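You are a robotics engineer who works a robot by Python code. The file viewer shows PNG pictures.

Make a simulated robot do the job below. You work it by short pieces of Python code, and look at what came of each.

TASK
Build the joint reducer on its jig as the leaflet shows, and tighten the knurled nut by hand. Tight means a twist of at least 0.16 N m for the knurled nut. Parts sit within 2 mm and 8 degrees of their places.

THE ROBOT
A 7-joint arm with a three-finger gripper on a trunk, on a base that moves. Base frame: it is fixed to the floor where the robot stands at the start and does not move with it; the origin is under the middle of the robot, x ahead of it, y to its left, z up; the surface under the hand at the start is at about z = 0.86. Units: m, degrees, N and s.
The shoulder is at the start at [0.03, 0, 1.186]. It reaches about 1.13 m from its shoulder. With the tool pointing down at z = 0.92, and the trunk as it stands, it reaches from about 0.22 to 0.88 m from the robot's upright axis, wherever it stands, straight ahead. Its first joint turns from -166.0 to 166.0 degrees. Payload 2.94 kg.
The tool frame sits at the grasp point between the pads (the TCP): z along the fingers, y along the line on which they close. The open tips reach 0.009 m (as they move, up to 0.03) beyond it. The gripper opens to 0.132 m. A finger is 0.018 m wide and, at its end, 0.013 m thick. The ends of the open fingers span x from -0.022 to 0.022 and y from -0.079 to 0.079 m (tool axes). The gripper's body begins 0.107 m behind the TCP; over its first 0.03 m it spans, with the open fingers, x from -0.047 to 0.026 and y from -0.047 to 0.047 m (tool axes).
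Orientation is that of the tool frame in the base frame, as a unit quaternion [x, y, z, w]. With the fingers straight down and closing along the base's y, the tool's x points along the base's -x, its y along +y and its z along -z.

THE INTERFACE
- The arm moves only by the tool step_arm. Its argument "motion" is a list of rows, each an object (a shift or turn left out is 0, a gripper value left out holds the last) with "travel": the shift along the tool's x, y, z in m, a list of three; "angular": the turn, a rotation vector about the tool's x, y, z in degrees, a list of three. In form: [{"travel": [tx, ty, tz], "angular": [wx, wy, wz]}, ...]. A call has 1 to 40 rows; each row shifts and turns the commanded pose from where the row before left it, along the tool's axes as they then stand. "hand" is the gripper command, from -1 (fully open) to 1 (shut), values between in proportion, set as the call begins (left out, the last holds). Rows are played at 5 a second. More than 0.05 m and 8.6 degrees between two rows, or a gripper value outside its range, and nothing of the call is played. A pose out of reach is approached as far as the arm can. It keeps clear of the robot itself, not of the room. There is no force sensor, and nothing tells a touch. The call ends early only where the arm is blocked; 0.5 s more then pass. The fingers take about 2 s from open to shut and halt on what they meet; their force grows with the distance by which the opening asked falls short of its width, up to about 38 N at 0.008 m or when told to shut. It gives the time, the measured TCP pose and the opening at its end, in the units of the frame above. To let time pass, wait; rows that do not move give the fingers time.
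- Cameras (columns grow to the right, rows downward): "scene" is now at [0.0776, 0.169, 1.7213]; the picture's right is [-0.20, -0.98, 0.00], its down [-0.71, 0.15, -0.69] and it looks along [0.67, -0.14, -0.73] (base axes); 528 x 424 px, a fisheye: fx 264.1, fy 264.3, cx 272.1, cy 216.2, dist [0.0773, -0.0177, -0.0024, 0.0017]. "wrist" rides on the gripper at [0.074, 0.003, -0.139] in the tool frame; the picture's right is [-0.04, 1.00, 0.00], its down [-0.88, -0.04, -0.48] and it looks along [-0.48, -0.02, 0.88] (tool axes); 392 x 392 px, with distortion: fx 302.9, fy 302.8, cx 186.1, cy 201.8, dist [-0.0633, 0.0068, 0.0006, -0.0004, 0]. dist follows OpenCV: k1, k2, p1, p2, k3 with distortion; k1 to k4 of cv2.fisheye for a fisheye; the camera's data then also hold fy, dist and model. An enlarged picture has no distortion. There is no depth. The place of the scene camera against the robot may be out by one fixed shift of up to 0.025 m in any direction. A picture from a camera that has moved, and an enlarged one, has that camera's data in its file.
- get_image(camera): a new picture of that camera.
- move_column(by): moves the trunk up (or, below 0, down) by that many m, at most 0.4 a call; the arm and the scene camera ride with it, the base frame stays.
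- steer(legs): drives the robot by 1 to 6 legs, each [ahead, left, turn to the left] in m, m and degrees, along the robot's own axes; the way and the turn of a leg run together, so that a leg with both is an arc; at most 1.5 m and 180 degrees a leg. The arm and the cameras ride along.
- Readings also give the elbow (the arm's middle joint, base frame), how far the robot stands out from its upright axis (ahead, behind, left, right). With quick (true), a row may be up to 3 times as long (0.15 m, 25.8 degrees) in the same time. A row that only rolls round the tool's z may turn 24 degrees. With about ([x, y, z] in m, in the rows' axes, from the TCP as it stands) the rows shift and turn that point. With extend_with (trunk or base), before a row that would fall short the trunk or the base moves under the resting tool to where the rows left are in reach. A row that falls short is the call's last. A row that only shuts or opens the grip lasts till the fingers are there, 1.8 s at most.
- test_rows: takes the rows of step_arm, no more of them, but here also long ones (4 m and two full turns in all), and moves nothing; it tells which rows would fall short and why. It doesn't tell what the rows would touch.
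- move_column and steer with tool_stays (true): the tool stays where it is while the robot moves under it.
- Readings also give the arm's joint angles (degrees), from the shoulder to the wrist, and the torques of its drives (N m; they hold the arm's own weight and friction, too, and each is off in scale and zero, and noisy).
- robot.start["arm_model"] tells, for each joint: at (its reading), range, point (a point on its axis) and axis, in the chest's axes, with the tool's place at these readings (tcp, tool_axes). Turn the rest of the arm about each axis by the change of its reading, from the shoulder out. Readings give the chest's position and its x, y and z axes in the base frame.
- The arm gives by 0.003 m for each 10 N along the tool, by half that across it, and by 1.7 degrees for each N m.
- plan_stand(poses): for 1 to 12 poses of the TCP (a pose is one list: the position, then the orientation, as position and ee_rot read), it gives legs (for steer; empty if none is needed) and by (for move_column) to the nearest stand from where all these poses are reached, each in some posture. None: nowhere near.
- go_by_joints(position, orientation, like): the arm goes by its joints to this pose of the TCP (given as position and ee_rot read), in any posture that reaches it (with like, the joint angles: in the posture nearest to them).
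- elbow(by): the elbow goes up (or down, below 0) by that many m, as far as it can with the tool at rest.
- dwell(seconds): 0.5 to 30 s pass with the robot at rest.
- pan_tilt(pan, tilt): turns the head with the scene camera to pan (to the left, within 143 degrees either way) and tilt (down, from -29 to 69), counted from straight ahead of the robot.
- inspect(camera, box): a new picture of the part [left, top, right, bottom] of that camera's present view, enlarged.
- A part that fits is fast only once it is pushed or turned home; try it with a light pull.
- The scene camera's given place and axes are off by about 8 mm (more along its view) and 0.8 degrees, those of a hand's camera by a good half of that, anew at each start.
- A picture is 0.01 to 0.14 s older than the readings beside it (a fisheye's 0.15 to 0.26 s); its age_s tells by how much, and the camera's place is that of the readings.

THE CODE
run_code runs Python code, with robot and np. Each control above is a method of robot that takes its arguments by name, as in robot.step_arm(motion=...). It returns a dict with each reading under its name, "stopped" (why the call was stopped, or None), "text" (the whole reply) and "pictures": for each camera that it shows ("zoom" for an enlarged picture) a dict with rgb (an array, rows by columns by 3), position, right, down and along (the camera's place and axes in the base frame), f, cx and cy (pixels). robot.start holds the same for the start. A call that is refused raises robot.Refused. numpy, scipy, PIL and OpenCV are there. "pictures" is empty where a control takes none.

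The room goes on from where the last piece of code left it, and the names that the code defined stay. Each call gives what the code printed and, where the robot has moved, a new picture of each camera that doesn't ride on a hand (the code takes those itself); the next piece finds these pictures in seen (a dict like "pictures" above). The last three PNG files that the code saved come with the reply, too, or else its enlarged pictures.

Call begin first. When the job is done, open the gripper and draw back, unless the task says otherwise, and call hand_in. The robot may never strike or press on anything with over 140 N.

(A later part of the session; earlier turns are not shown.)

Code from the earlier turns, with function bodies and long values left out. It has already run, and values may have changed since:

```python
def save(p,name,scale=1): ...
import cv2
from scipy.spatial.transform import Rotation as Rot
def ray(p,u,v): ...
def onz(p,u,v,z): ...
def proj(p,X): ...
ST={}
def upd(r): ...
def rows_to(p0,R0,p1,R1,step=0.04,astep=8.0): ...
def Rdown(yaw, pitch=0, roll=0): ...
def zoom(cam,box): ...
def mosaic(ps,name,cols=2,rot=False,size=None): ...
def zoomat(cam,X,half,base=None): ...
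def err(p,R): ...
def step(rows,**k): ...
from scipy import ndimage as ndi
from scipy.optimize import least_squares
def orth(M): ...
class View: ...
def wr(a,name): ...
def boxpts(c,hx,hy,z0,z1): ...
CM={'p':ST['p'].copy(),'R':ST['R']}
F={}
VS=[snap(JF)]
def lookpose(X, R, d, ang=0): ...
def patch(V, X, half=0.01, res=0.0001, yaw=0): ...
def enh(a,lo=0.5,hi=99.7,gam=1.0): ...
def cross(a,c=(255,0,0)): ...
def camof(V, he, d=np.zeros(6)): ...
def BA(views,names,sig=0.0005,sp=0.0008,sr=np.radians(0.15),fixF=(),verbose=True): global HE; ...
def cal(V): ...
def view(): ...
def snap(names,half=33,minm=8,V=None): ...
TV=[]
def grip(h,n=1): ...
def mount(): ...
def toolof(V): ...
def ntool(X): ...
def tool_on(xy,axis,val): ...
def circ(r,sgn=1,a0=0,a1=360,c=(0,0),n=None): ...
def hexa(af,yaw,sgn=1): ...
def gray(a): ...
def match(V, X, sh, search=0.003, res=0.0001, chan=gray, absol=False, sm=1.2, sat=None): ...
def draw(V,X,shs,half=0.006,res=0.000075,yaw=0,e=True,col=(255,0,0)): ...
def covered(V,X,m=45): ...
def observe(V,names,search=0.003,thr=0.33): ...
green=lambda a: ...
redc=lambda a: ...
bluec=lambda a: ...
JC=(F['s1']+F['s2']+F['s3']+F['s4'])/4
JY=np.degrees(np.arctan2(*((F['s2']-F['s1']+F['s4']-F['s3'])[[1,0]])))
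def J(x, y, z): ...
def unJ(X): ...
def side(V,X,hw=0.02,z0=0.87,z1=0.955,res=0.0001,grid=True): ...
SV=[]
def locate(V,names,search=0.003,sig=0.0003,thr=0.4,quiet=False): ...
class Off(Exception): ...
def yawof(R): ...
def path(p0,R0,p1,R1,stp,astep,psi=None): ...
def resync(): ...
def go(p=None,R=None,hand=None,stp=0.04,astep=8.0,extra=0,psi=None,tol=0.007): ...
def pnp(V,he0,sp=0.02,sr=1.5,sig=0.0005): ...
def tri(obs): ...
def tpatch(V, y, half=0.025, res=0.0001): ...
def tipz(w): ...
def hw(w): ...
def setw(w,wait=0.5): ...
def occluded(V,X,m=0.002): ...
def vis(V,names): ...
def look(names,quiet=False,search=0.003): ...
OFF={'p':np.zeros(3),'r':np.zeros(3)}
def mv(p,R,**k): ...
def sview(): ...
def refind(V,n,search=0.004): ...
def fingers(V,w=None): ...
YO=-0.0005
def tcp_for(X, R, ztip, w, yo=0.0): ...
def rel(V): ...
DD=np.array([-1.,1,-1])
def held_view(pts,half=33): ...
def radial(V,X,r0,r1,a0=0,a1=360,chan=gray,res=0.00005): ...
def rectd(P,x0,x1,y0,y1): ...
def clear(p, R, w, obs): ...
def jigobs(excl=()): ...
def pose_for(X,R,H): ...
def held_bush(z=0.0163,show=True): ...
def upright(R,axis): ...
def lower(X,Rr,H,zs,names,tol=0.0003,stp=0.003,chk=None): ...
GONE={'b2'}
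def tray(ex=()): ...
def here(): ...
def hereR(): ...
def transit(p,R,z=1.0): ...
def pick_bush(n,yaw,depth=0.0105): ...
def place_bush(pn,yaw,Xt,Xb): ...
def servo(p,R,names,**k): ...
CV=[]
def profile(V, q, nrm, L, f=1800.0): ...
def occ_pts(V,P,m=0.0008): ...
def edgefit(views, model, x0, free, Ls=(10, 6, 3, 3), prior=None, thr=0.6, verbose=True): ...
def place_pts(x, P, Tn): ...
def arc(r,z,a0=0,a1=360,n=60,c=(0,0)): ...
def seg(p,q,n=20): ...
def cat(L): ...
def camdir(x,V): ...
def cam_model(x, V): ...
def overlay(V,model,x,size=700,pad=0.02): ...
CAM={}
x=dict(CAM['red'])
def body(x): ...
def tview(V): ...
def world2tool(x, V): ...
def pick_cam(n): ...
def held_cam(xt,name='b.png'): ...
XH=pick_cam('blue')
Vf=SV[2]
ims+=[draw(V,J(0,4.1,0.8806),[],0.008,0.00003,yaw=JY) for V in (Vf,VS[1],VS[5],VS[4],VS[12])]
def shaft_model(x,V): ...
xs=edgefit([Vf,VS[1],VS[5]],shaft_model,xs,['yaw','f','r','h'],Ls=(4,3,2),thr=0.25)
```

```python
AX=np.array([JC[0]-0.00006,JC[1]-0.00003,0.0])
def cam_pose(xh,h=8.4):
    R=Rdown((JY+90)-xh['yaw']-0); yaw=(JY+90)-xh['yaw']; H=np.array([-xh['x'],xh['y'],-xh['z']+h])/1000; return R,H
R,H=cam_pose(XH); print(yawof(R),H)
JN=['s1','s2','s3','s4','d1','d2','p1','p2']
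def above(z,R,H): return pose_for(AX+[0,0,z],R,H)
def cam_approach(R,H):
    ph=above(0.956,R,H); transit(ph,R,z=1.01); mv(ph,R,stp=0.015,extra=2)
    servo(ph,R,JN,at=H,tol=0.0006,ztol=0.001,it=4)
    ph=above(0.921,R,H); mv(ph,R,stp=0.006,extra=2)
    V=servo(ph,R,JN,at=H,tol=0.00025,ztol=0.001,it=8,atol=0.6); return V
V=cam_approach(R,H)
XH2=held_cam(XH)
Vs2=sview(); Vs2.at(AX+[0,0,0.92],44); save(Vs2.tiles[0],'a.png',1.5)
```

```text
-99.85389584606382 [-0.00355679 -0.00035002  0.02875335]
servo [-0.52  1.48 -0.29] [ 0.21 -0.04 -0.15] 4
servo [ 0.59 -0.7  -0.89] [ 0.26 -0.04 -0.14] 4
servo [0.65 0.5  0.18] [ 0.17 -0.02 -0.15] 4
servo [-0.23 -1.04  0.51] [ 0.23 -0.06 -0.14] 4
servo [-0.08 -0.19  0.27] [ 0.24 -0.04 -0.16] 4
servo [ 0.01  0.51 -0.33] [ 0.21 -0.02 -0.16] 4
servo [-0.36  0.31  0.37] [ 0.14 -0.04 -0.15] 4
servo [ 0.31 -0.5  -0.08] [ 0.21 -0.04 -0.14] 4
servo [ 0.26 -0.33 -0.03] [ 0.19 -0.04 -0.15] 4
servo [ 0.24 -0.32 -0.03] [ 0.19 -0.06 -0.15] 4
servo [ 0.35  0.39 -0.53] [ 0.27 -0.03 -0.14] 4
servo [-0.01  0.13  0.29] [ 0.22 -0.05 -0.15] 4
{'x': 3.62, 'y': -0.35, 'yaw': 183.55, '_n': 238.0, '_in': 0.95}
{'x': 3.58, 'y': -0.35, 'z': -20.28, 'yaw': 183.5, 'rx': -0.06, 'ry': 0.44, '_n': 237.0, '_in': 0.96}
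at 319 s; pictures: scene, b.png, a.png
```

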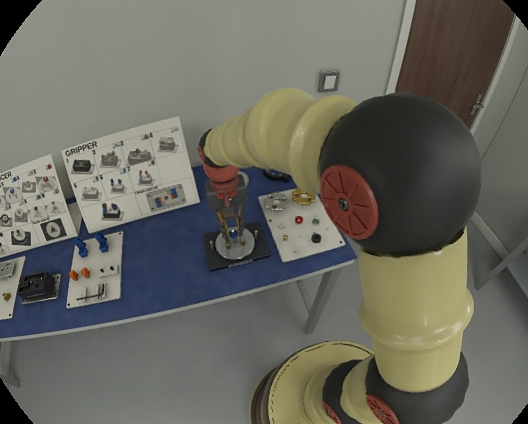

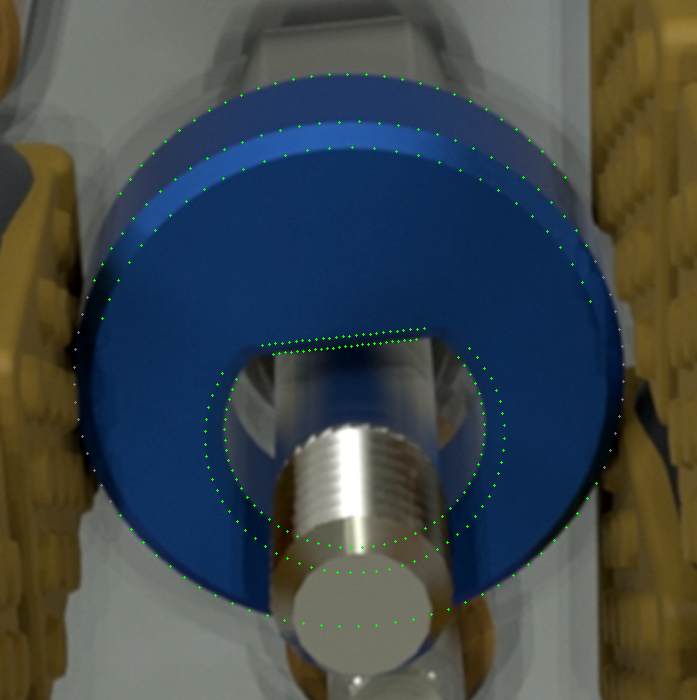

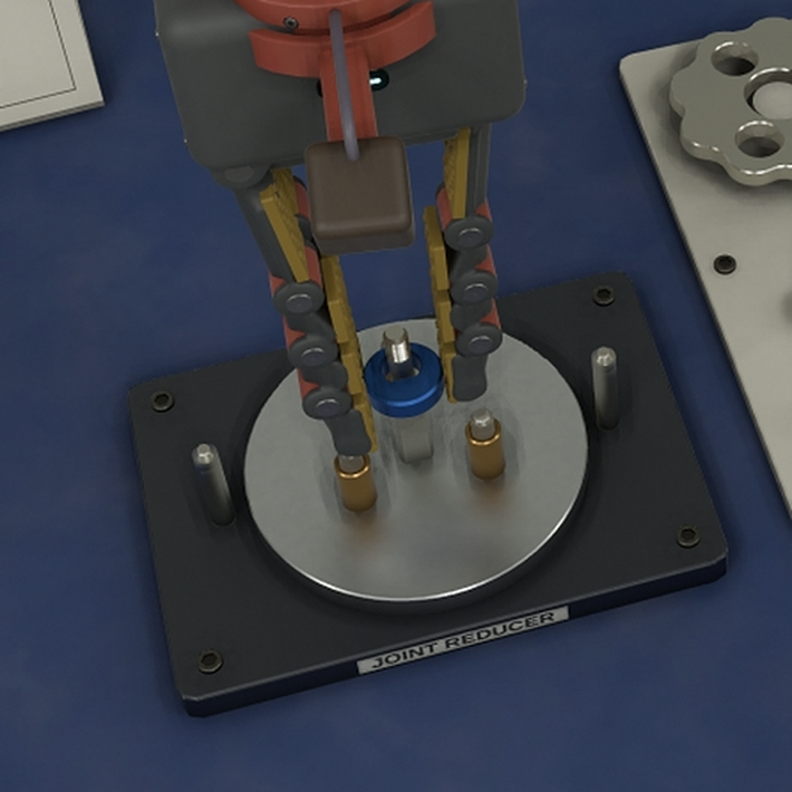

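```python
V,ok=lower(AX,R,H,[0.917,0.9145,0.9122],JN,stp=0.002)
XH2=held_cam(XH)
print(ok,'tips',V.p[2]-tipz(ST['w']))
```

```text
z 917.0 err [-0.74 -0.26  0.05] [ 0.27 -0.05 -0.15] 4 w 0.025 [-19.8, -20.18, -12.43]
z 914.5 err [-0.68  0.19 -0.8 ] [ 0.25 -0.13 -0.12] 4 w 0.025 [-18.33, -19.28, -12.38]
z 912.2 err [-0.45  0.17 -2.82] [ 0.31 -0.24 -0.1 ] 4 w 0.025 [-16.25, -17.45, -11.46]
blocked?
{'x': 3.61, 'y': -0.35, 'yaw': 183.72, '_n': 250.0, '_in': 0.92}
{'x': 3.58, 'y': -0.35, 'z': -20.29, 'yaw': 183.65, 'rx': -0.05, 'ry': 0.45, '_n': 252.0, '_in': 0.93}
False tips 0.9158928266358766
at 321 s; pictures: scene, b.png
```

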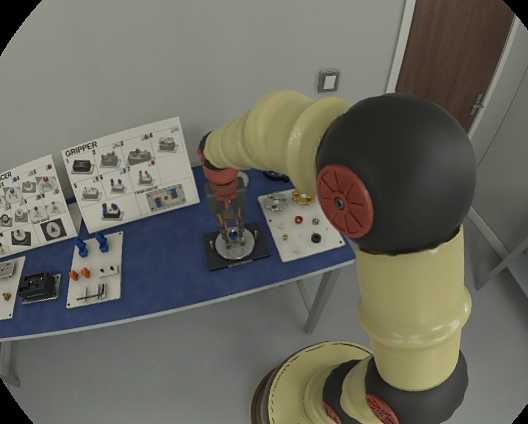

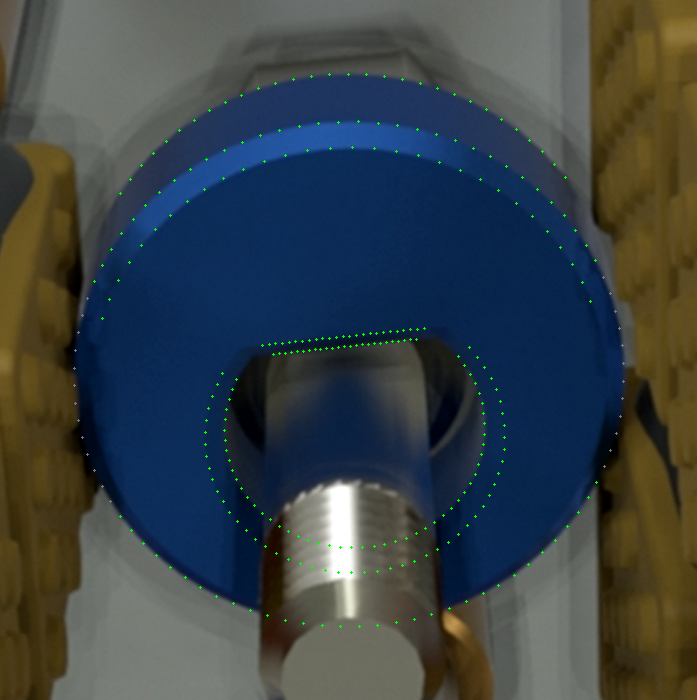

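```python
def nudge(e):
    OFF['p']=OFF['p']+e; go(CM['p']+e,None,extra=2,tol=0.012)
def lower2(X,Rr,H,zs,names,tol=0.00028,stp=0.002,tries=3,lookf=None,blk=0.0016,g=0.7):
    for z in zs:
        p=pose_for(np.r_[X[:2],z],Rr,H); mv(p,Rr,stp=stp,extra=2)
        for k in range(tries+1):
            V=(lookf or look)(names,quiet=True); e=np.r_[X[:2],z]-V.p-V.Rt.apply(H); V.e=e
            print('z %.1f'%(z*1000),'err',(e*1000).round(2),np.degrees((Rr*V.Rt.inv()).as_rotvec()).round(2),len(V.obs),'w',ST['w'],ST['r']['joint torques'][1:4])
            if np.linalg.norm(e[:2])<tol or k==tries: break
            assert len(V.obs)>=2 and np.linalg.norm(e[:2])<0.003
            nudge(np.r_[e[:2]*g,0])
        if e[2]<-blk: print('blocked?'); return V,False
    return V,True
nudge(np.array([-0.0005,0.0001,0]))
V,ok=lower2(AX,R,H,[0.9165,0.9145,0.9122],JN)
print(ok,'tips',V.p[2]-tipz(ST['w']))
XH2=held_cam(XH)
```

```text
z 916.5 err [ 0.27 -0.1   0.05] [ 0.24 -0.07 -0.15] 4 w 0.025 [-18.99, -20.35, -12.96]
z 916.5 err [ 0.32 -0.09  0.07] [ 0.25 -0.08 -0.14] 4 w 0.025 [-19.48, -20.02, -12.61]
z 916.5 err [ 0.32 -0.08  0.08] [ 0.25 -0.07 -0.14] 4 w 0.025 [-19.38, -20.11, -12.57]
z 916.5 err [-0.11  0.47  0.38] [ 0.27 -0.06 -0.15] 4 w 0.025 [-19.12, -20.62, -13.02]
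z 914.5 err [ 0.06 -0.03 -0.41] [ 0.25 -0.01 -0.15] 4 w 0.025 [-19.37, -19.76, -12.04]
z 912.2 err [-0.27  0.08 -0.74] [ 0.24 -0.24 -0.07] 4 w 0.025 [-18.58, -20.39, -12.88]
z 912.2 err [-0.27  0.08 -0.29] [ 0.26 -0.2  -0.11] 4 w 0.025 [-19.5, -19.62, -11.96]
z 912.2 err [-0.27  0.07 -0.27] [ 0.3  -0.2  -0.11] 4 w 0.025 [-18.97, -19.86, -12.01]
True tips 0.9133386489432611
{'x': 3.61, 'y': -0.35, 'yaw': 183.7, '_n': 250.0, '_in': 0.89}
{'x': 3.54, 'y': -0.35, 'z': -20.18, 'yaw': 183.68, 'rx': -0.03, 'ry': 0.5, '_n': 249.0, '_in': 0.89}
at 329 s; pictures: scene, b.png
```

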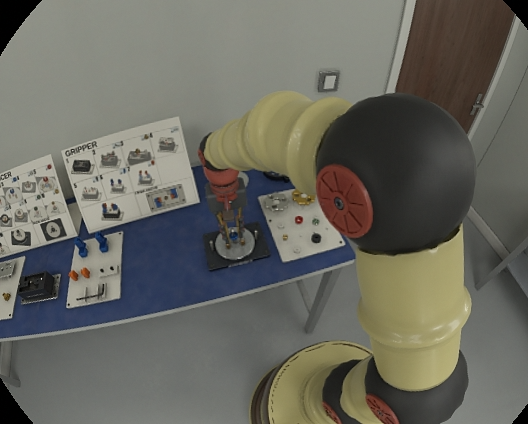

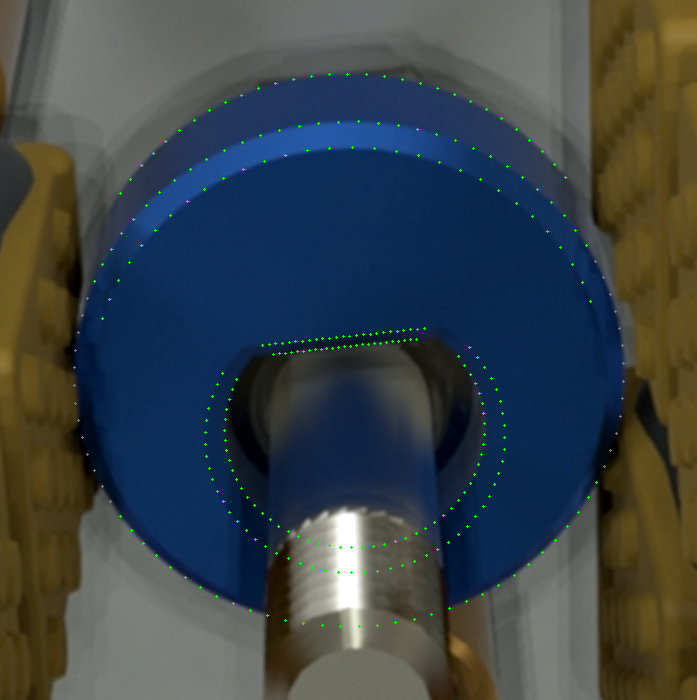

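```python
V,ok=lower2(AX,R,H,[0.9111],JN,tries=0)
print(setw(0.034,1.0))
V=look(JN); V.at(AX+[0,0,0.89]); Vs2=sview(); Vs2.at(AX+[0,0,0.90],44)
mosaic([V.tiles[-1],Vs2.tiles[0]],'a.png',2,size=700)
```

```text
z 911.1 err [-0.11 -0.08 -0.9 ] [ 0.35 -0.05 -0.16] 4 w 0.025 [-19.31, -19.48, -10.95]
0.033
locate {'s1': (0.55, 0.03), 's2': (0.54, 0.07), 'd1': (0.45, 0.02), 'd2': (0.51, 0.06)} [0.9 0.6 0.1] [0.02 0.1  0.02]
at 331 s; pictures: scene, a.png
```

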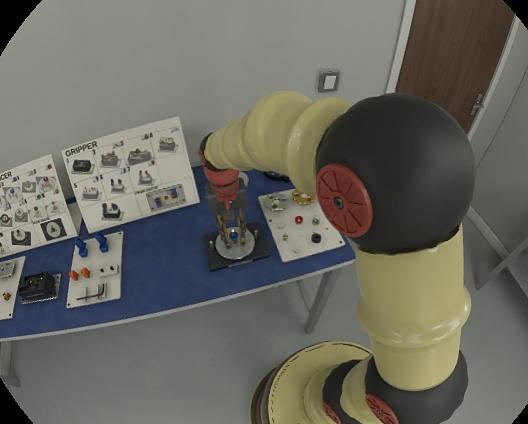

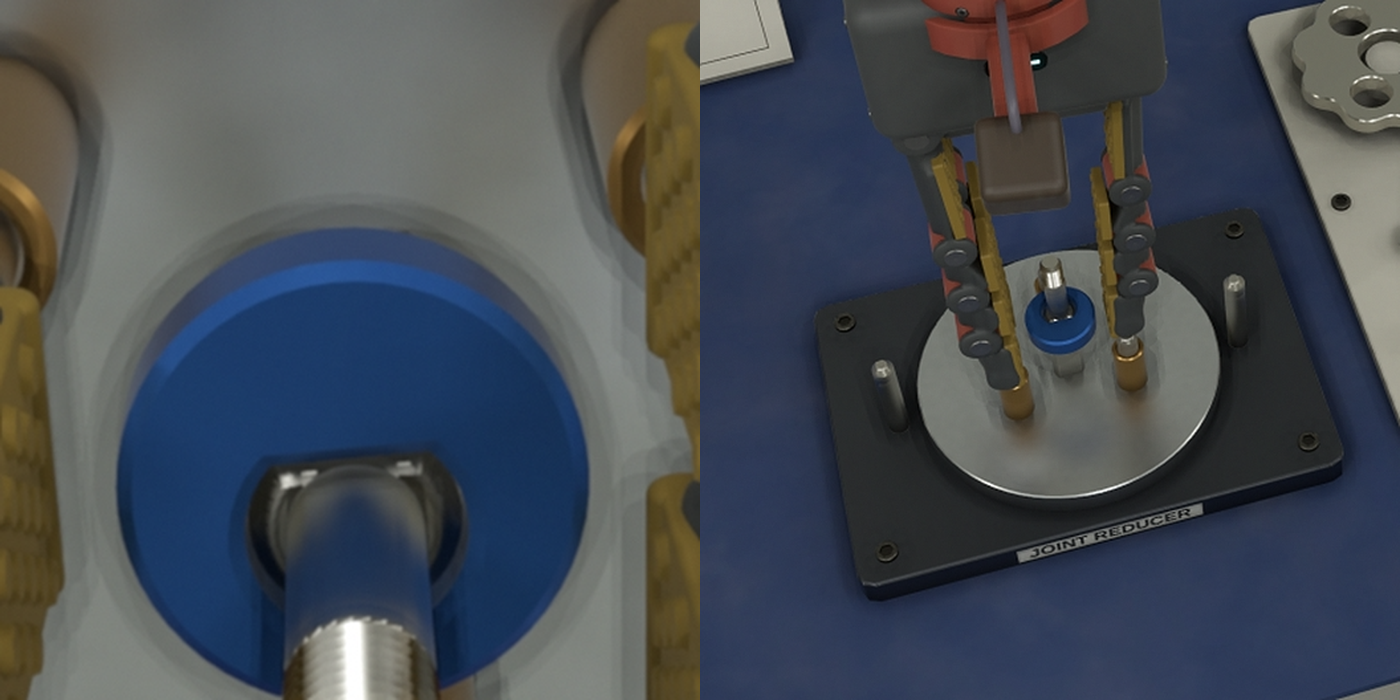

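```python
def cam_on_shaft(n,z0=None,show='b.png'):
    V=look(JN,quiet=True); V.at(AX+[0,0,0.915]); V.at(AX+[0,0,0.89])
    x=dict(CAM[n]); x.update(x=AX[0]*1000,y=AX[1]*1000,yaw=JY+90,rx=0,ry=0)
    if z0 is None:
        B=body(x); ch=bluec if n=='blue' else redc
        sc=[(match(V,np.r_[B[:2],z],circ(0.013),0.0003,0.0001,absol=True)[1],z) for z in np.arange(0.886,0.922,0.001)]
        z0=max(sc)[1]*1000+0.9; print(max(sc))
    x['z']=z0
    x=edgefit([V],cam_model,x,['x','y','z','yaw'],Ls=(8,5,3)); x=edgefit([V],cam_model,x,['x','y','z','yaw','rx','ry'],Ls=(4,3,3))
    print('jig',unJ(np.array([x['x'],x['y'],x['z']])/1000).round(2)); wr(overlay(V,cam_model,x),show); return x
x=cam_on_shaft('blue'); upd(robot.dwell(seconds=3)); x=cam_on_shaft('blue')
Vs2=sview(); Vs2.at(AX+[0,0,0.90],44); wr(side(Vs2,AX,0.035,0.87,0.95),'a.png')
```

```text
(np.float64(0.5270667683130879), np.float64(0.919))
{'x': 678.48, 'y': 46.7, 'z': 919.87, 'yaw': 85.41, '_n': 235.0, '_in': 0.62}
{'x': 678.51, 'y': 46.61, 'z': 919.77, 'yaw': 82.24, 'rx': 2.1, 'ry': 2.0, '_n': 229.0, '_in': 0.74}
jig [  0.17   0.12 919.77]
(np.float64(0.5238820607843366), np.float64(0.919))
{'x': 678.49, 'y': 46.69, 'z': 919.84, 'yaw': 85.52, '_n': 235.0, '_in': 0.59}
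{'x': 678.49, 'y': 46.57, 'z': 919.67, 'yaw': 82.34, 'rx': 2.27, 'ry': 1.73, '_n': 223.0, '_in': 0.72}
jig [  0.16   0.07 919.67]
at 334 s; pictures: scene, b.png, a.png
```

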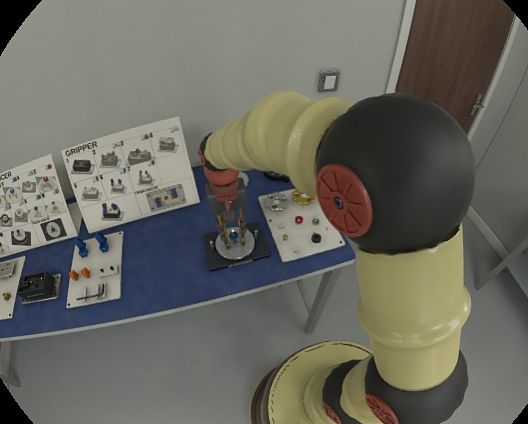

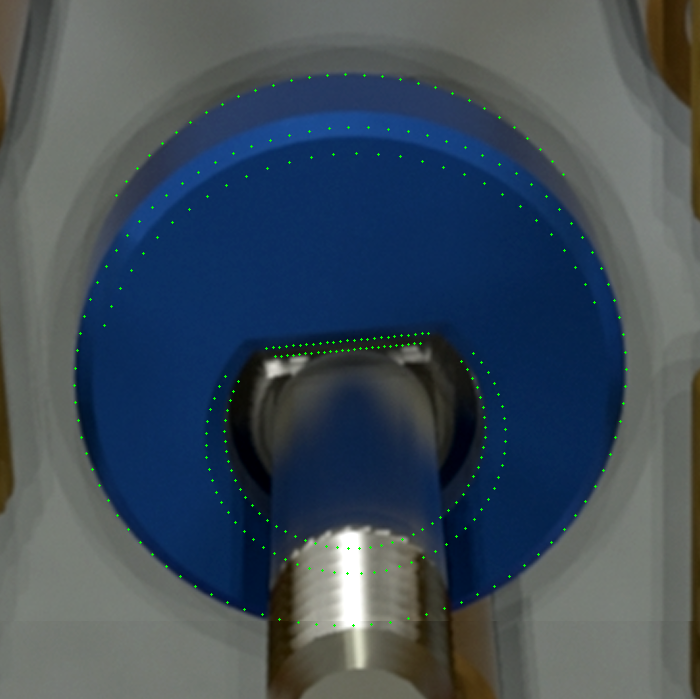

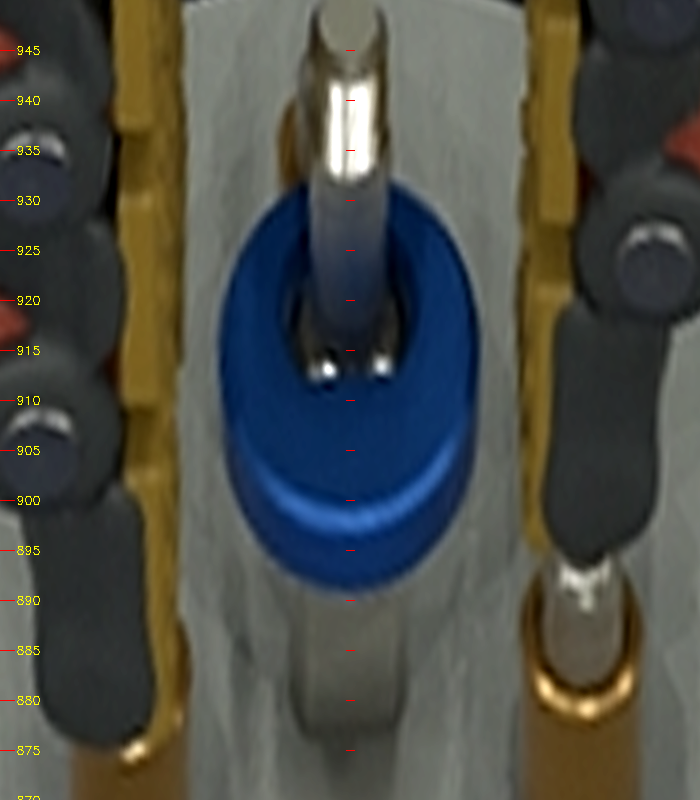

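```python
V=look(JN,quiet=True); V.at(AX+[0,0,0.915])
for rx in (-3,-6,-9):
  for z in (918.5,919.8):
    x0=dict(CAM['blue']); x0.update(x=AX[0]*1000,y=AX[1]*1000+0.4,z=z,yaw=JY+90,rx=rx,ry=0)
    x1=edgefit([V],cam_model,x0,['x','y','z','yaw'],Ls=(8,5),verbose=False); x1=edgefit([V],cam_model,x1,['x','y','z','yaw','rx','ry'],Ls=(5,3,3))
    if x1['_in']>x['_in']: x=x1
print(unJ(np.array([x['x'],x['y'],x['z']])/1000)); wr(overlay(V,cam_model,x),'b.png')
```

```text
{'x': 678.49, 'y': 46.82, 'z': 919.48, 'yaw': 82.94, 'rx': -3.61, 'ry': 1.6, '_n': 280.0, '_in': 0.92}
{'x': 678.49, 'y': 46.82, 'z': 919.48, 'yaw': 82.95, 'rx': -3.61, 'ry': 1.59, '_n': 281.0, '_in': 0.92}
{'x': 678.49, 'y': 46.82, 'z': 919.48, 'yaw': 82.94, 'rx': -3.61, 'ry': 1.6, '_n': 280.0, '_in': 0.92}
{'x': 678.49, 'y': 46.82, 'z': 919.48, 'yaw': 82.96, 'rx': -3.61, 'ry': 1.59, '_n': 281.0, '_in': 0.92}
{'x': 678.49, 'y': 46.82, 'z': 919.48, 'yaw': 82.96, 'rx': -3.61, 'ry': 1.59, '_n': 280.0, '_in': 0.92}
{'x': 678.49, 'y': 46.82, 'z': 919.47, 'yaw': 82.95, 'rx': -3.61, 'ry': 1.59, '_n': 280.0, '_in': 0.92}
[  0.12484612   0.3286893  919.47597601]
at 334 s; pictures: b.png
```

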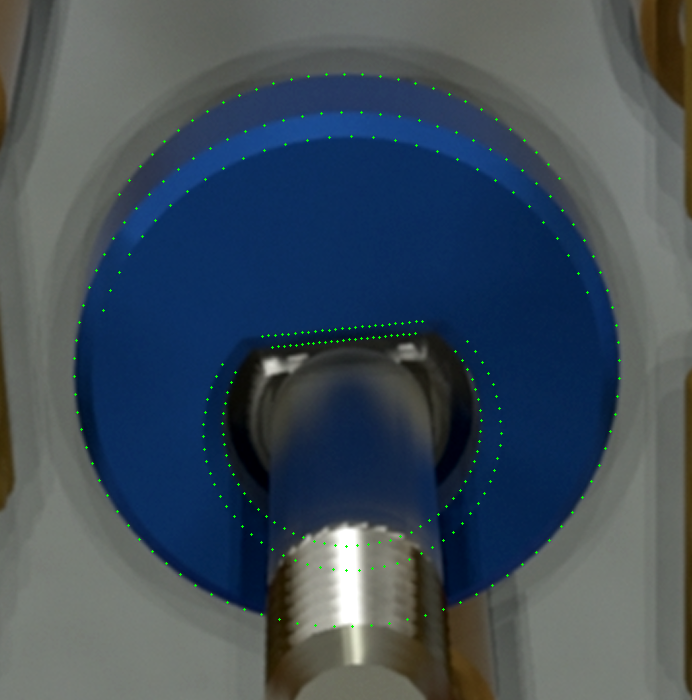

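```python
def push_cam(n,R,zs):
    w=0.0150; HT=np.array([0,YO,tipz(w)])
    h=here(); mv([h[0],h[1],0.927+tipz(0.033)],R,stp=0.005); print(setw(w))
    ph=pose_for(AX+[0,0,0.9235],R,HT); mv(ph,R,extra=2)
    servo(ph,R,JN,at=HT,tol=0.0004,it=5)
    for z in zs:
        V,ok=lower2(AX,R,HT,[z],JN,tol=0.0006,tries=1)
        if not ok: break
    Vs2=sview(); Vs2.at(AX+[0,0,0.90],44); V.at(AX+[0,0,0.905])
    mosaic([V.tiles[-1],Vs2.tiles[0]],'a.png',2,size=700)
push_cam('blue',R,[0.920,0.918,0.916])
```

```text
0.0143
servo [ 0.42  0.2  -0.41] [ 0.19 -0.12 -0.16] 5
servo [ 0.08 -0.13  0.25] [ 0.19 -0.12 -0.16] 5
z 920.0 err [-0.15  0.64  0.13] [ 0.14 -0.12 -0.16] 5 w 0.0143 [-19.78, -20.23, -12.59]
z 920.0 err [-0.89 -0.91 -0.44] [ 0.18 -0.12 -0.16] 5 w 0.0143 [-19.02, -19.97, -12.77]
z 918.0 err [-0.21 -0.58 -0.55] [ 0.18 -0.13 -0.16] 5 w 0.0143 [-19.71, -20.12, -12.26]
z 918.0 err [-0.18 -0.67 -0.57] [ 0.17 -0.12 -0.16] 5 w 0.0143 [-19.32, -20.24, -12.51]
z 916.0 err [-0.46 -0.12  0.08] [ 0.2  -0.1  -0.16] 5 w 0.0143 [-19.71, -20.31, -12.46]
at 343 s; pictures: scene, a.png
```

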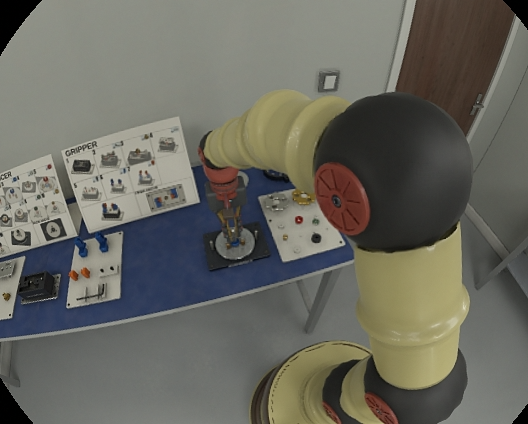

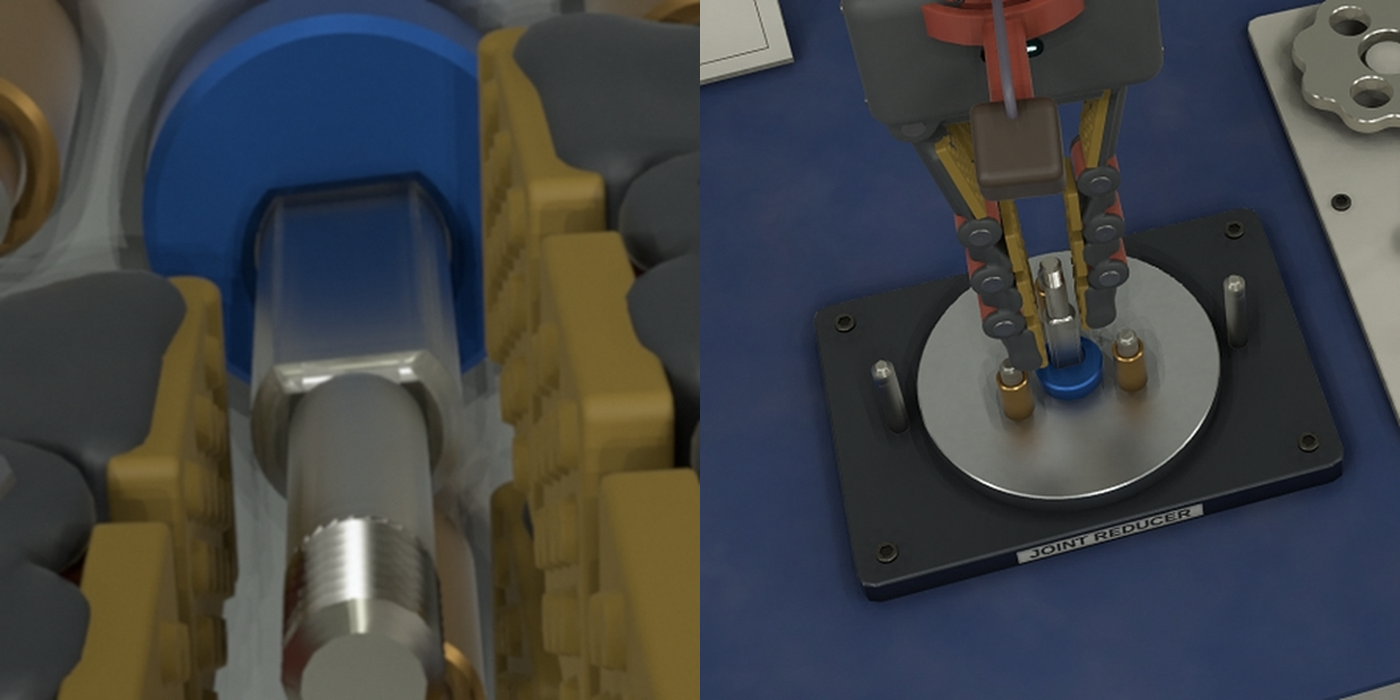

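```python
setw(0.022); h=here(); mv([h[0],h[1],0.99],R,stp=0.012,extra=2); setw(0.11)
xb=cam_on_shaft('blue',889.2)
DV=[]
for X,yaw in ((F['gray']+[0,0.01,0],-96),(F['gold']+[0,0.01,0],-96),((F['gold']+F['gray'])/2,-186)):
    R=Rdown(yaw); p=np.r_[X[:2],0.975]; transit(p,R); mv(p,R,extra=2)
    V=look(tray()); V.cover(np.r_[boxpts(F['gray'],0.047,0.047,0.87,0.88),boxpts(F['gold'],0.047,0.047,0.87,0.88)],half=40); DV.append(V); print(len(V.tiles))
mosaic([draw(DV[0],np.r_[F['gray'][:2],0.88],[],0.05,0.000125),draw(DV[1],np.r_[F['gold'][:2],0.88],[],0.05,0.000125)],'a.png',2)
```

```text
{'x': 678.3, 'y': 46.5, 'z': 889.03, 'yaw': 84.74, '_n': 277.0, '_in': 0.9}
{'x': 678.29, 'y': 46.44, 'z': 888.87, 'yaw': 84.75, 'rx': -0.92, 'ry': 0.17, '_n': 278.0, '_in': 0.88}
jig [ -0.03  -0.07 888.87]
locate {'t1': (0.92, 0.04), 'gr': (0.57, 0.03), 'red': (0.51, 0.05), 's3': (0.55, 0.02)} [-1.  -0.2 -0.6] [-0.03  0.08 -0.04]
11
locate {'t1': (0.92, 0.01)} [-1.1  0.8 -0.7] [0.05 0.09 0.02]
9
locate {'gr': (0.55, 0.03), 'gb': (0.43, 0.02), 'red': (0.59, 0.03)} [-0.1  0.1 -0.9] [-0.01 -0.01  0.01]
14
at 359 s; pictures: scene, b.png, a.png
```

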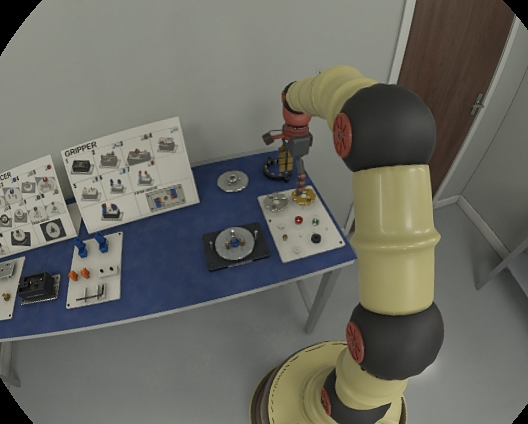

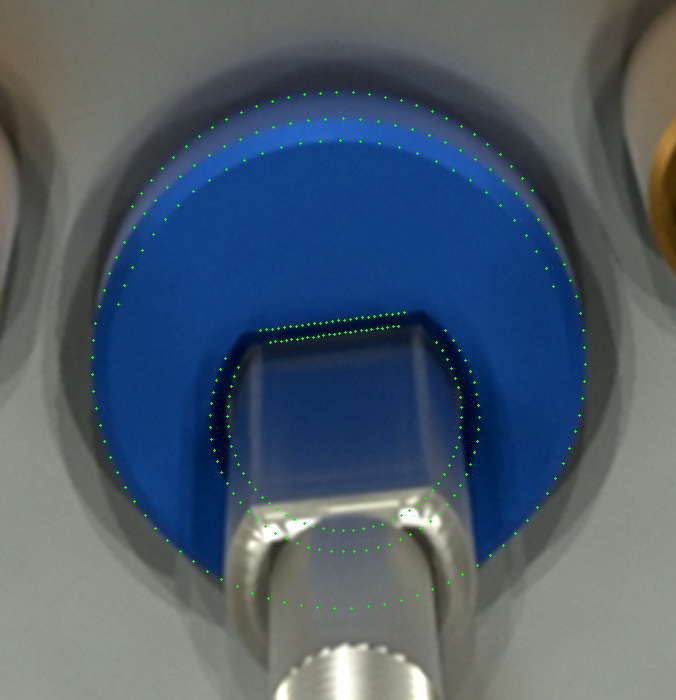

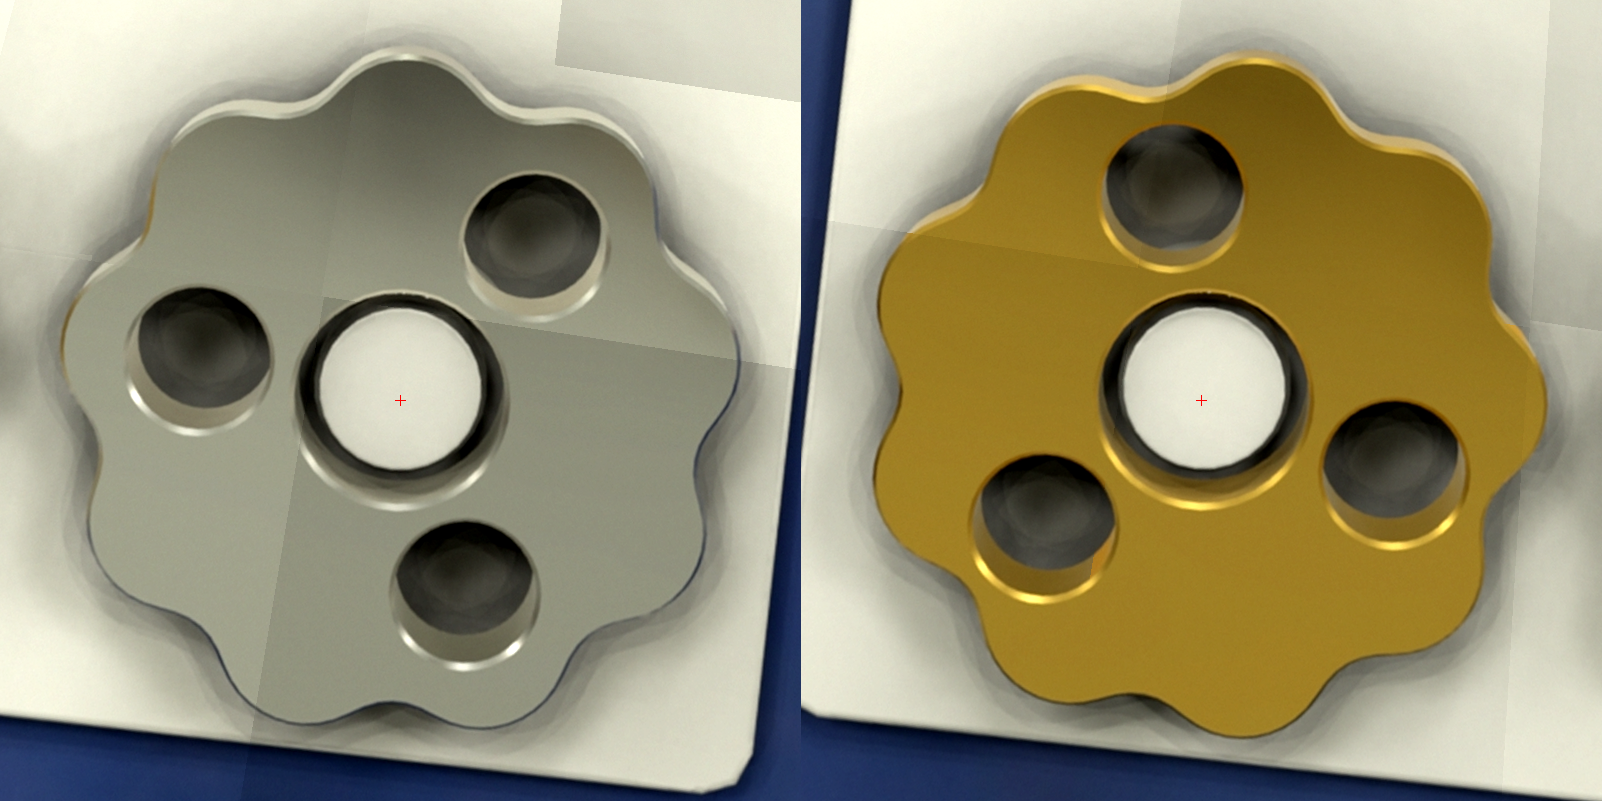

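```python
def cyc(Rp,rp,e=2.5,N=10,n=270,ph=0):
    t=np.linspace(0,2*np.pi,n,endpoint=False)
    P=np.c_[Rp*np.cos(t)+e*np.cos(N*t),Rp*np.sin(t)+e*np.sin(N*t)]; T=np.c_[-Rp*np.sin(t)-e*N*np.sin(N*t),Rp*np.cos(t)+e*N*np.cos(N*t)]
    T/=np.linalg.norm(T,axis=1)[:,None]; Nn=np.c_[T[:,1],-T[:,0]]; P=P-rp*Nn
    c,s=np.cos(np.radians(ph)),np.sin(np.radians(ph)); M=np.array([[c,-s],[s,c]])
    return P@M.T,T@M.T,Nn@M.T
def disc_model(x,V):
    # origin: centre of the top face; +x toward a hole
    c=x['c']; h=x['h']; L=[]; cd=camdir(x,V)
    P,T,Nn=cyc(x['Rp'],x['rp'],x['e'],ph=x['ph']); z=np.zeros((len(P),1))
    L.append((np.c_[P,z-c],np.c_[T,z]))
    L.append(arc(x['rc'],-c,cd-80,cd+80,30)); L.append(arc(x['rc'],c-h,cd+130,cd+230,24)); L.append(arc(x['rc']+c,0,n=40))
    for k in range(3):
        cc=x['Rh']*np.array([np.cos(k*2*np.pi/3),np.sin(k*2*np.pi/3)])
        L.append(arc(x['rh'],-c,cd-70,cd+70,24,c=cc)); L.append(arc(x['rh']+c,0,n=30,c=cc)); L.append(arc(x['rh'],c-h,cd+140,cd+220,14,c=cc))
    return place_pts(x,*cat(L))
DISC={}
for n,yaw,ph,Vv in (('gray',48.6,0,DV[0]),('gold',98.5,20,DV[1])):
    x0=dict(x=F[n][0]*1000+(0 if n=='gray' else 0.4),y=F[n][1]*1000,z=879.5,yaw=yaw,ph=ph,c=0.7,h=8.3,Rp=44,rp=4.1,e=2.5,rc=13.2,Rh=25.5,rh=8.7)
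    x=edgefit([Vv],disc_model,x0,['x','y','yaw'],Ls=(14,8,5))
    x=edgefit([Vv],disc_model,x,['x','y','yaw','Rp','rp','rc','rh','h','c','e'],Ls=(6,4,3))
    DISC[n]=x
x=edgefit([DV[0],DV[2]],disc_model,DISC['gray'],['x','y','z','yaw','Rp','rp','rc','rh','h','c','e','Rh','ph'],Ls=(6,4,3))
mosaic([overlay(DV[0],disc_model,x,900),overlay(DV[1],disc_model,DISC['gold'],900)],'a.png',2)
```

```text
{'x': 494.99, 'y': -59.51, 'yaw': 48.65, '_n': 563.0, '_in': 0.45}
{'x': 494.98, 'y': -59.59, 'yaw': 48.64, 'Rp': 46.4, 'rp': 6.19, 'rc': 13.34, 'rh': 8.96, 'h': 9.09, 'c': 0.39, 'e': 2.47, '_n': 559.0, '_in': 0.78}
{'x': 395.4, 'y': -48.5, 'yaw': 98.71, '_n': 547.0, '_in': 0.41}
{'x': 395.4, 'y': -48.56, 'yaw': 98.69, 'Rp': 46.4, 'rp': 6.19, 'rc': 13.33, 'rh': 8.99, 'h': 9.02, 'c': 0.38, 'e': 2.47, '_n': 540.0, '_in': 0.72}
{'x': 494.89, 'y': -59.28, 'z': 880.43, 'yaw': 48.56, 'Rp': 46.17, 'rp': 6.15, 'rc': 13.18, 'rh': 8.87, 'h': 9.01, 'c': 0.6, 'e': 2.47, 'Rh': 25.54, 'ph': -0.0, '_n': 1109.0, '_in': 0.82}
at 359 s; pictures: a.png
```

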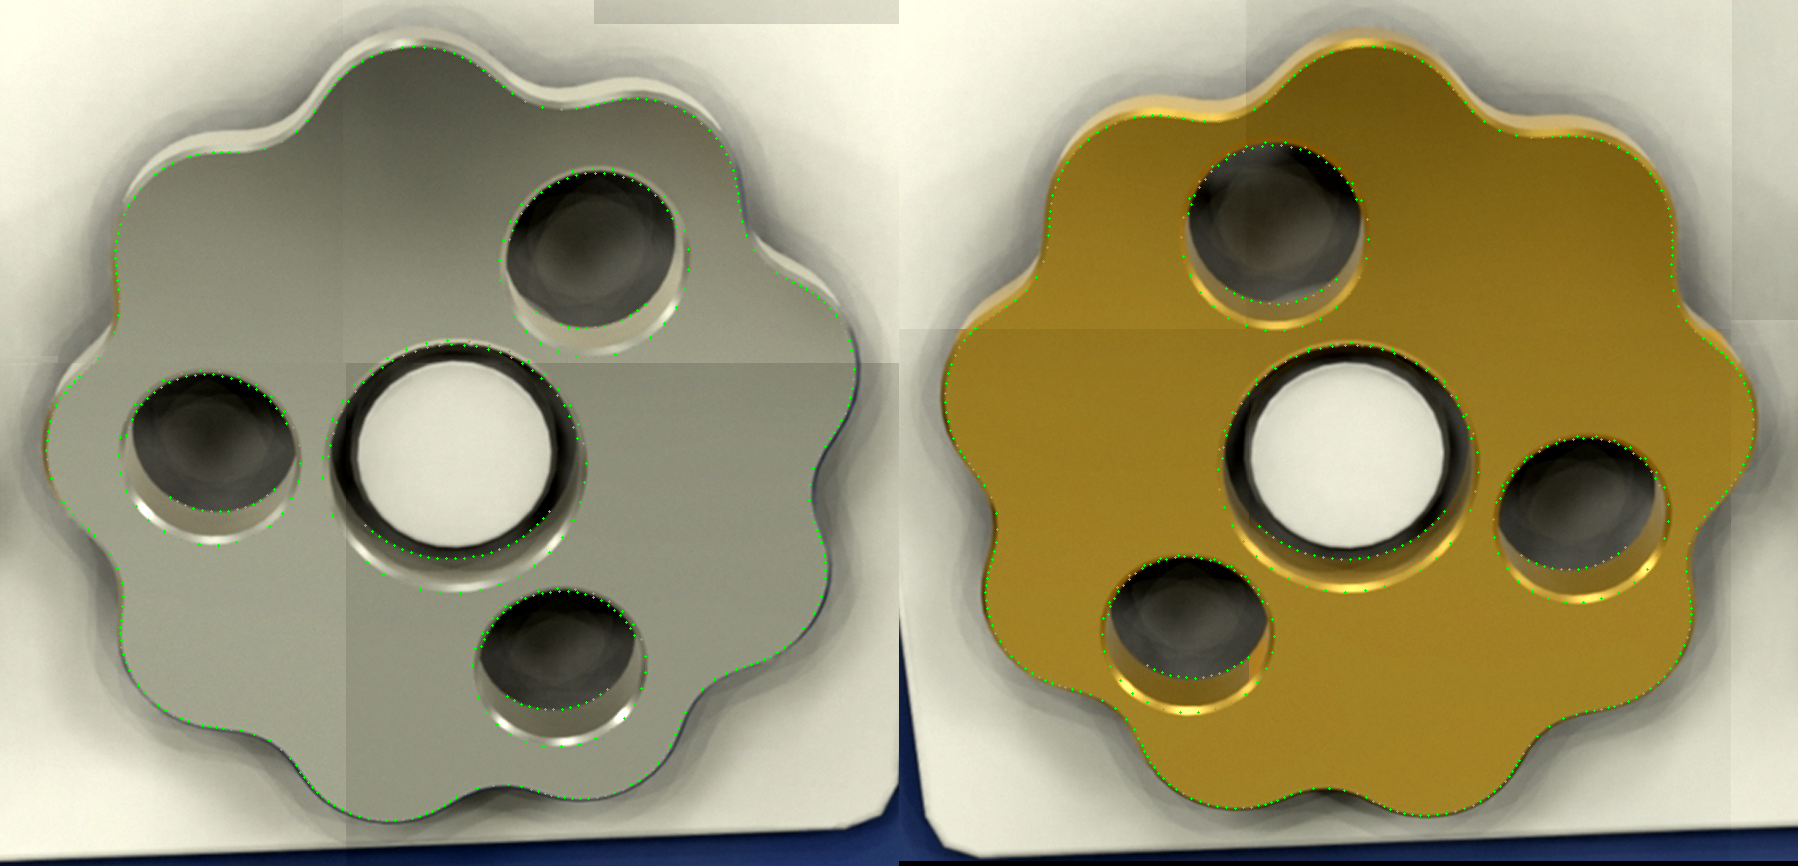

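```python
def wall(P,T,Nn,x,V,c,h,top=True):
    # edges of a chamfered upright wall: P on the wall, Nn pointing out of the material
    Rm=Rot.from_euler('z',x.get('yaw',0),degrees=True); Cc=Rm.inv().apply(V.C*1000-[x['x'],x['y'],x['z']])
    key=(id(V),len(P),round(float(P[0,0])),round(float(P[0,1])),round(float(Nn[0,0]),1))
    s=((Cc[:2]-P)*Nn).sum(1)/Cc[2]   # slope of the view onto the wall
    z=np.zeros((len(P),1)); T3=np.c_[T,z]
    return [(np.c_[P,z-c],T3,np.ones(len(P),bool)),(np.c_[P-c*Nn,z],T3,s>-0.25),(np.c_[P,z+c-h],T3,s>0.09)]
def ring2(r,n,c=(0,0),inner=False):
    a=np.linspace(0,2*np.pi,n,endpoint=False); N=np.c_[np.cos(a),np.sin(a)]
    return N*r+np.array(c),np.c_[-N[:,1],N[:,0]],(-N if inner else N)
def finish(x,L):
    P,T=place_pts(x,np.concatenate([l[0] for l in L]),np.concatenate([l[1] for l in L])); return P,T,np.concatenate([l[2] for l in L])
def disc_model(x,V):
    c=x['c']; h=x['h']; L=wall(*cyc(x['Rp'],x['rp'],x['e'],ph=x['ph']),x,V,c,h)+wall(*ring2(x['rc'],60,inner=True),x,V,c,h)
    for k in range(3): L+=wall(*ring2(x['rh'],40,x['Rh']*np.array([np.cos(k*2*np.pi/3),np.sin(k*2*np.pi/3)]),True),x,V,c,h)
    return finish(x,L)
def edgefit(views,model,x0,free,Ls=(10,6,3,3),prior=None,thr=0.6,verbose=True):
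    x=dict(x0)
    for L in Ls:
        data=[]
        for V in views:
            o=model(x,V); P,Tn=o[:2]; q=V.n(P); t=V.n(P+Tn*1e-4)-q; t/=np.linalg.norm(t,axis=1)[:,None]+1e-12; nrm=np.c_[-t[:,1],t[:,0]]
            I,ok,t_=profile(V,q,nrm,L+4); ok&=~occ_pts(V,P)
            if len(o)>2: ok&=o[2]
            g=np.linalg.norm(ndi.gaussian_filter1d(I,2.0,axis=1,order=1),axis=2)
            pk=np.zeros_like(g,bool); pk[:,1:-1]=(g[:,1:-1]>g[:,:-2])&(g[:,1:-1]>=g[:,2:])
            w=np.exp(-0.5*(t_*1800/(0.6*L))**2)*(np.abs(t_*1800)<=L); sc=np.sqrt(g)*pk*w; i=sc.argmax(1); N=np.arange(len(q)); i=np.clip(i,1,g.shape[1]-2)
            a,b,c=g[N,i-1],g[N,i],g[N,i+1]; d=t_[i]+np.clip(0.5*(a-c)/(a-2*b+c-1e-9),-1,1)*(t_[1]-t_[0])
            ok&=(sc.max(1)>0)&(b>thr); data.append((V,ok,q+nrm*d[:,None],nrm,np.sqrt(np.minimum(b/(3*thr),1))))
        def res(v):
            y=dict(x); y.update(zip(free,v)); o=[]
            for V,ok,m,nrm,w in data:
                P=model(y,V)[0]; o.append((((V.n(P)-m)*nrm).sum(1)*1800*w)[ok])
            if prior: o.append(np.array([(y[k]-m_)/s_ for k,(m_,s_) in prior.items()]))
            return np.concatenate(o)
        s=least_squares(res,[x[k] for k in free],loss='cauchy',f_scale=max(0.6,L/5),x_scale='jac'); x.update(zip(free,s.x))
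    r=res(s.x); x['_n']=int(sum(d[1].sum() for d in data)); x['_in']=float(np.mean(np.abs(r)<1))
    if verbose: print({k:round(float(x[k]),2) for k in list(free)+['_n','_in']})
    return x
def overlay(V,model,x,size=700,pad=0.02):
    o=model(x,V); P=o[0] if len(o)<3 else o[0][o[2]]; a=np.ascontiguousarray(enh(V.img(P,size=size,pad=pad))); oc=occ_pts(V,P)
    for (u,v),o in zip((V.n(P)-V.lo)*V.fv,oc): cv2.circle(a,(int(round(u)),int(round(v))),1,(120,120,120) if o else (0,255,0),-1)
    return a
x.update(c=0.75,rp=6.0,z=880.0,h=8.6)
ALLP=['x','y','z','yaw','Rp','rp','rc','rh','h','c','e','Rh']
x=edgefit([DV[0],DV[2]]+TV,disc_model,x,['x','y','z','yaw'],Ls=(4,3)); x=edgefit([DV[0],DV[2]]+TV,disc_model,x,ALLP,Ls=(3,3,2)); DISC['gray']=x
g=dict(x); g.update({k:DISC['gold'][k] for k in('x','y','yaw','ph')})
g=edgefit([DV[1]],disc_model,g,['x','y','z','yaw'],Ls=(6,4,3,2)); DISC['gold']=g
mosaic([overlay(DV[0],disc_model,x,950),overlay(DV[1],disc_model,g,950)],'a.png',2)
```

```text
{'x': 494.94, 'y': -59.32, 'z': 879.96, 'yaw': 48.58, '_n': 2812.0, '_in': 0.61}
{'x': 494.95, 'y': -59.3, 'z': 880.12, 'yaw': 48.61, 'Rp': 46.43, 'rp': 6.33, 'rc': 13.18, 'rh': 8.89, 'h': 8.97, 'c': 0.59, 'e': 2.47, 'Rh': 25.6, '_n': 2685.0, '_in': 0.79}
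{'x': 395.41, 'y': -48.26, 'z': 880.25, 'yaw': 98.68, '_n': 619.0, '_in': 0.93}
at 359 s; pictures: a.png
```

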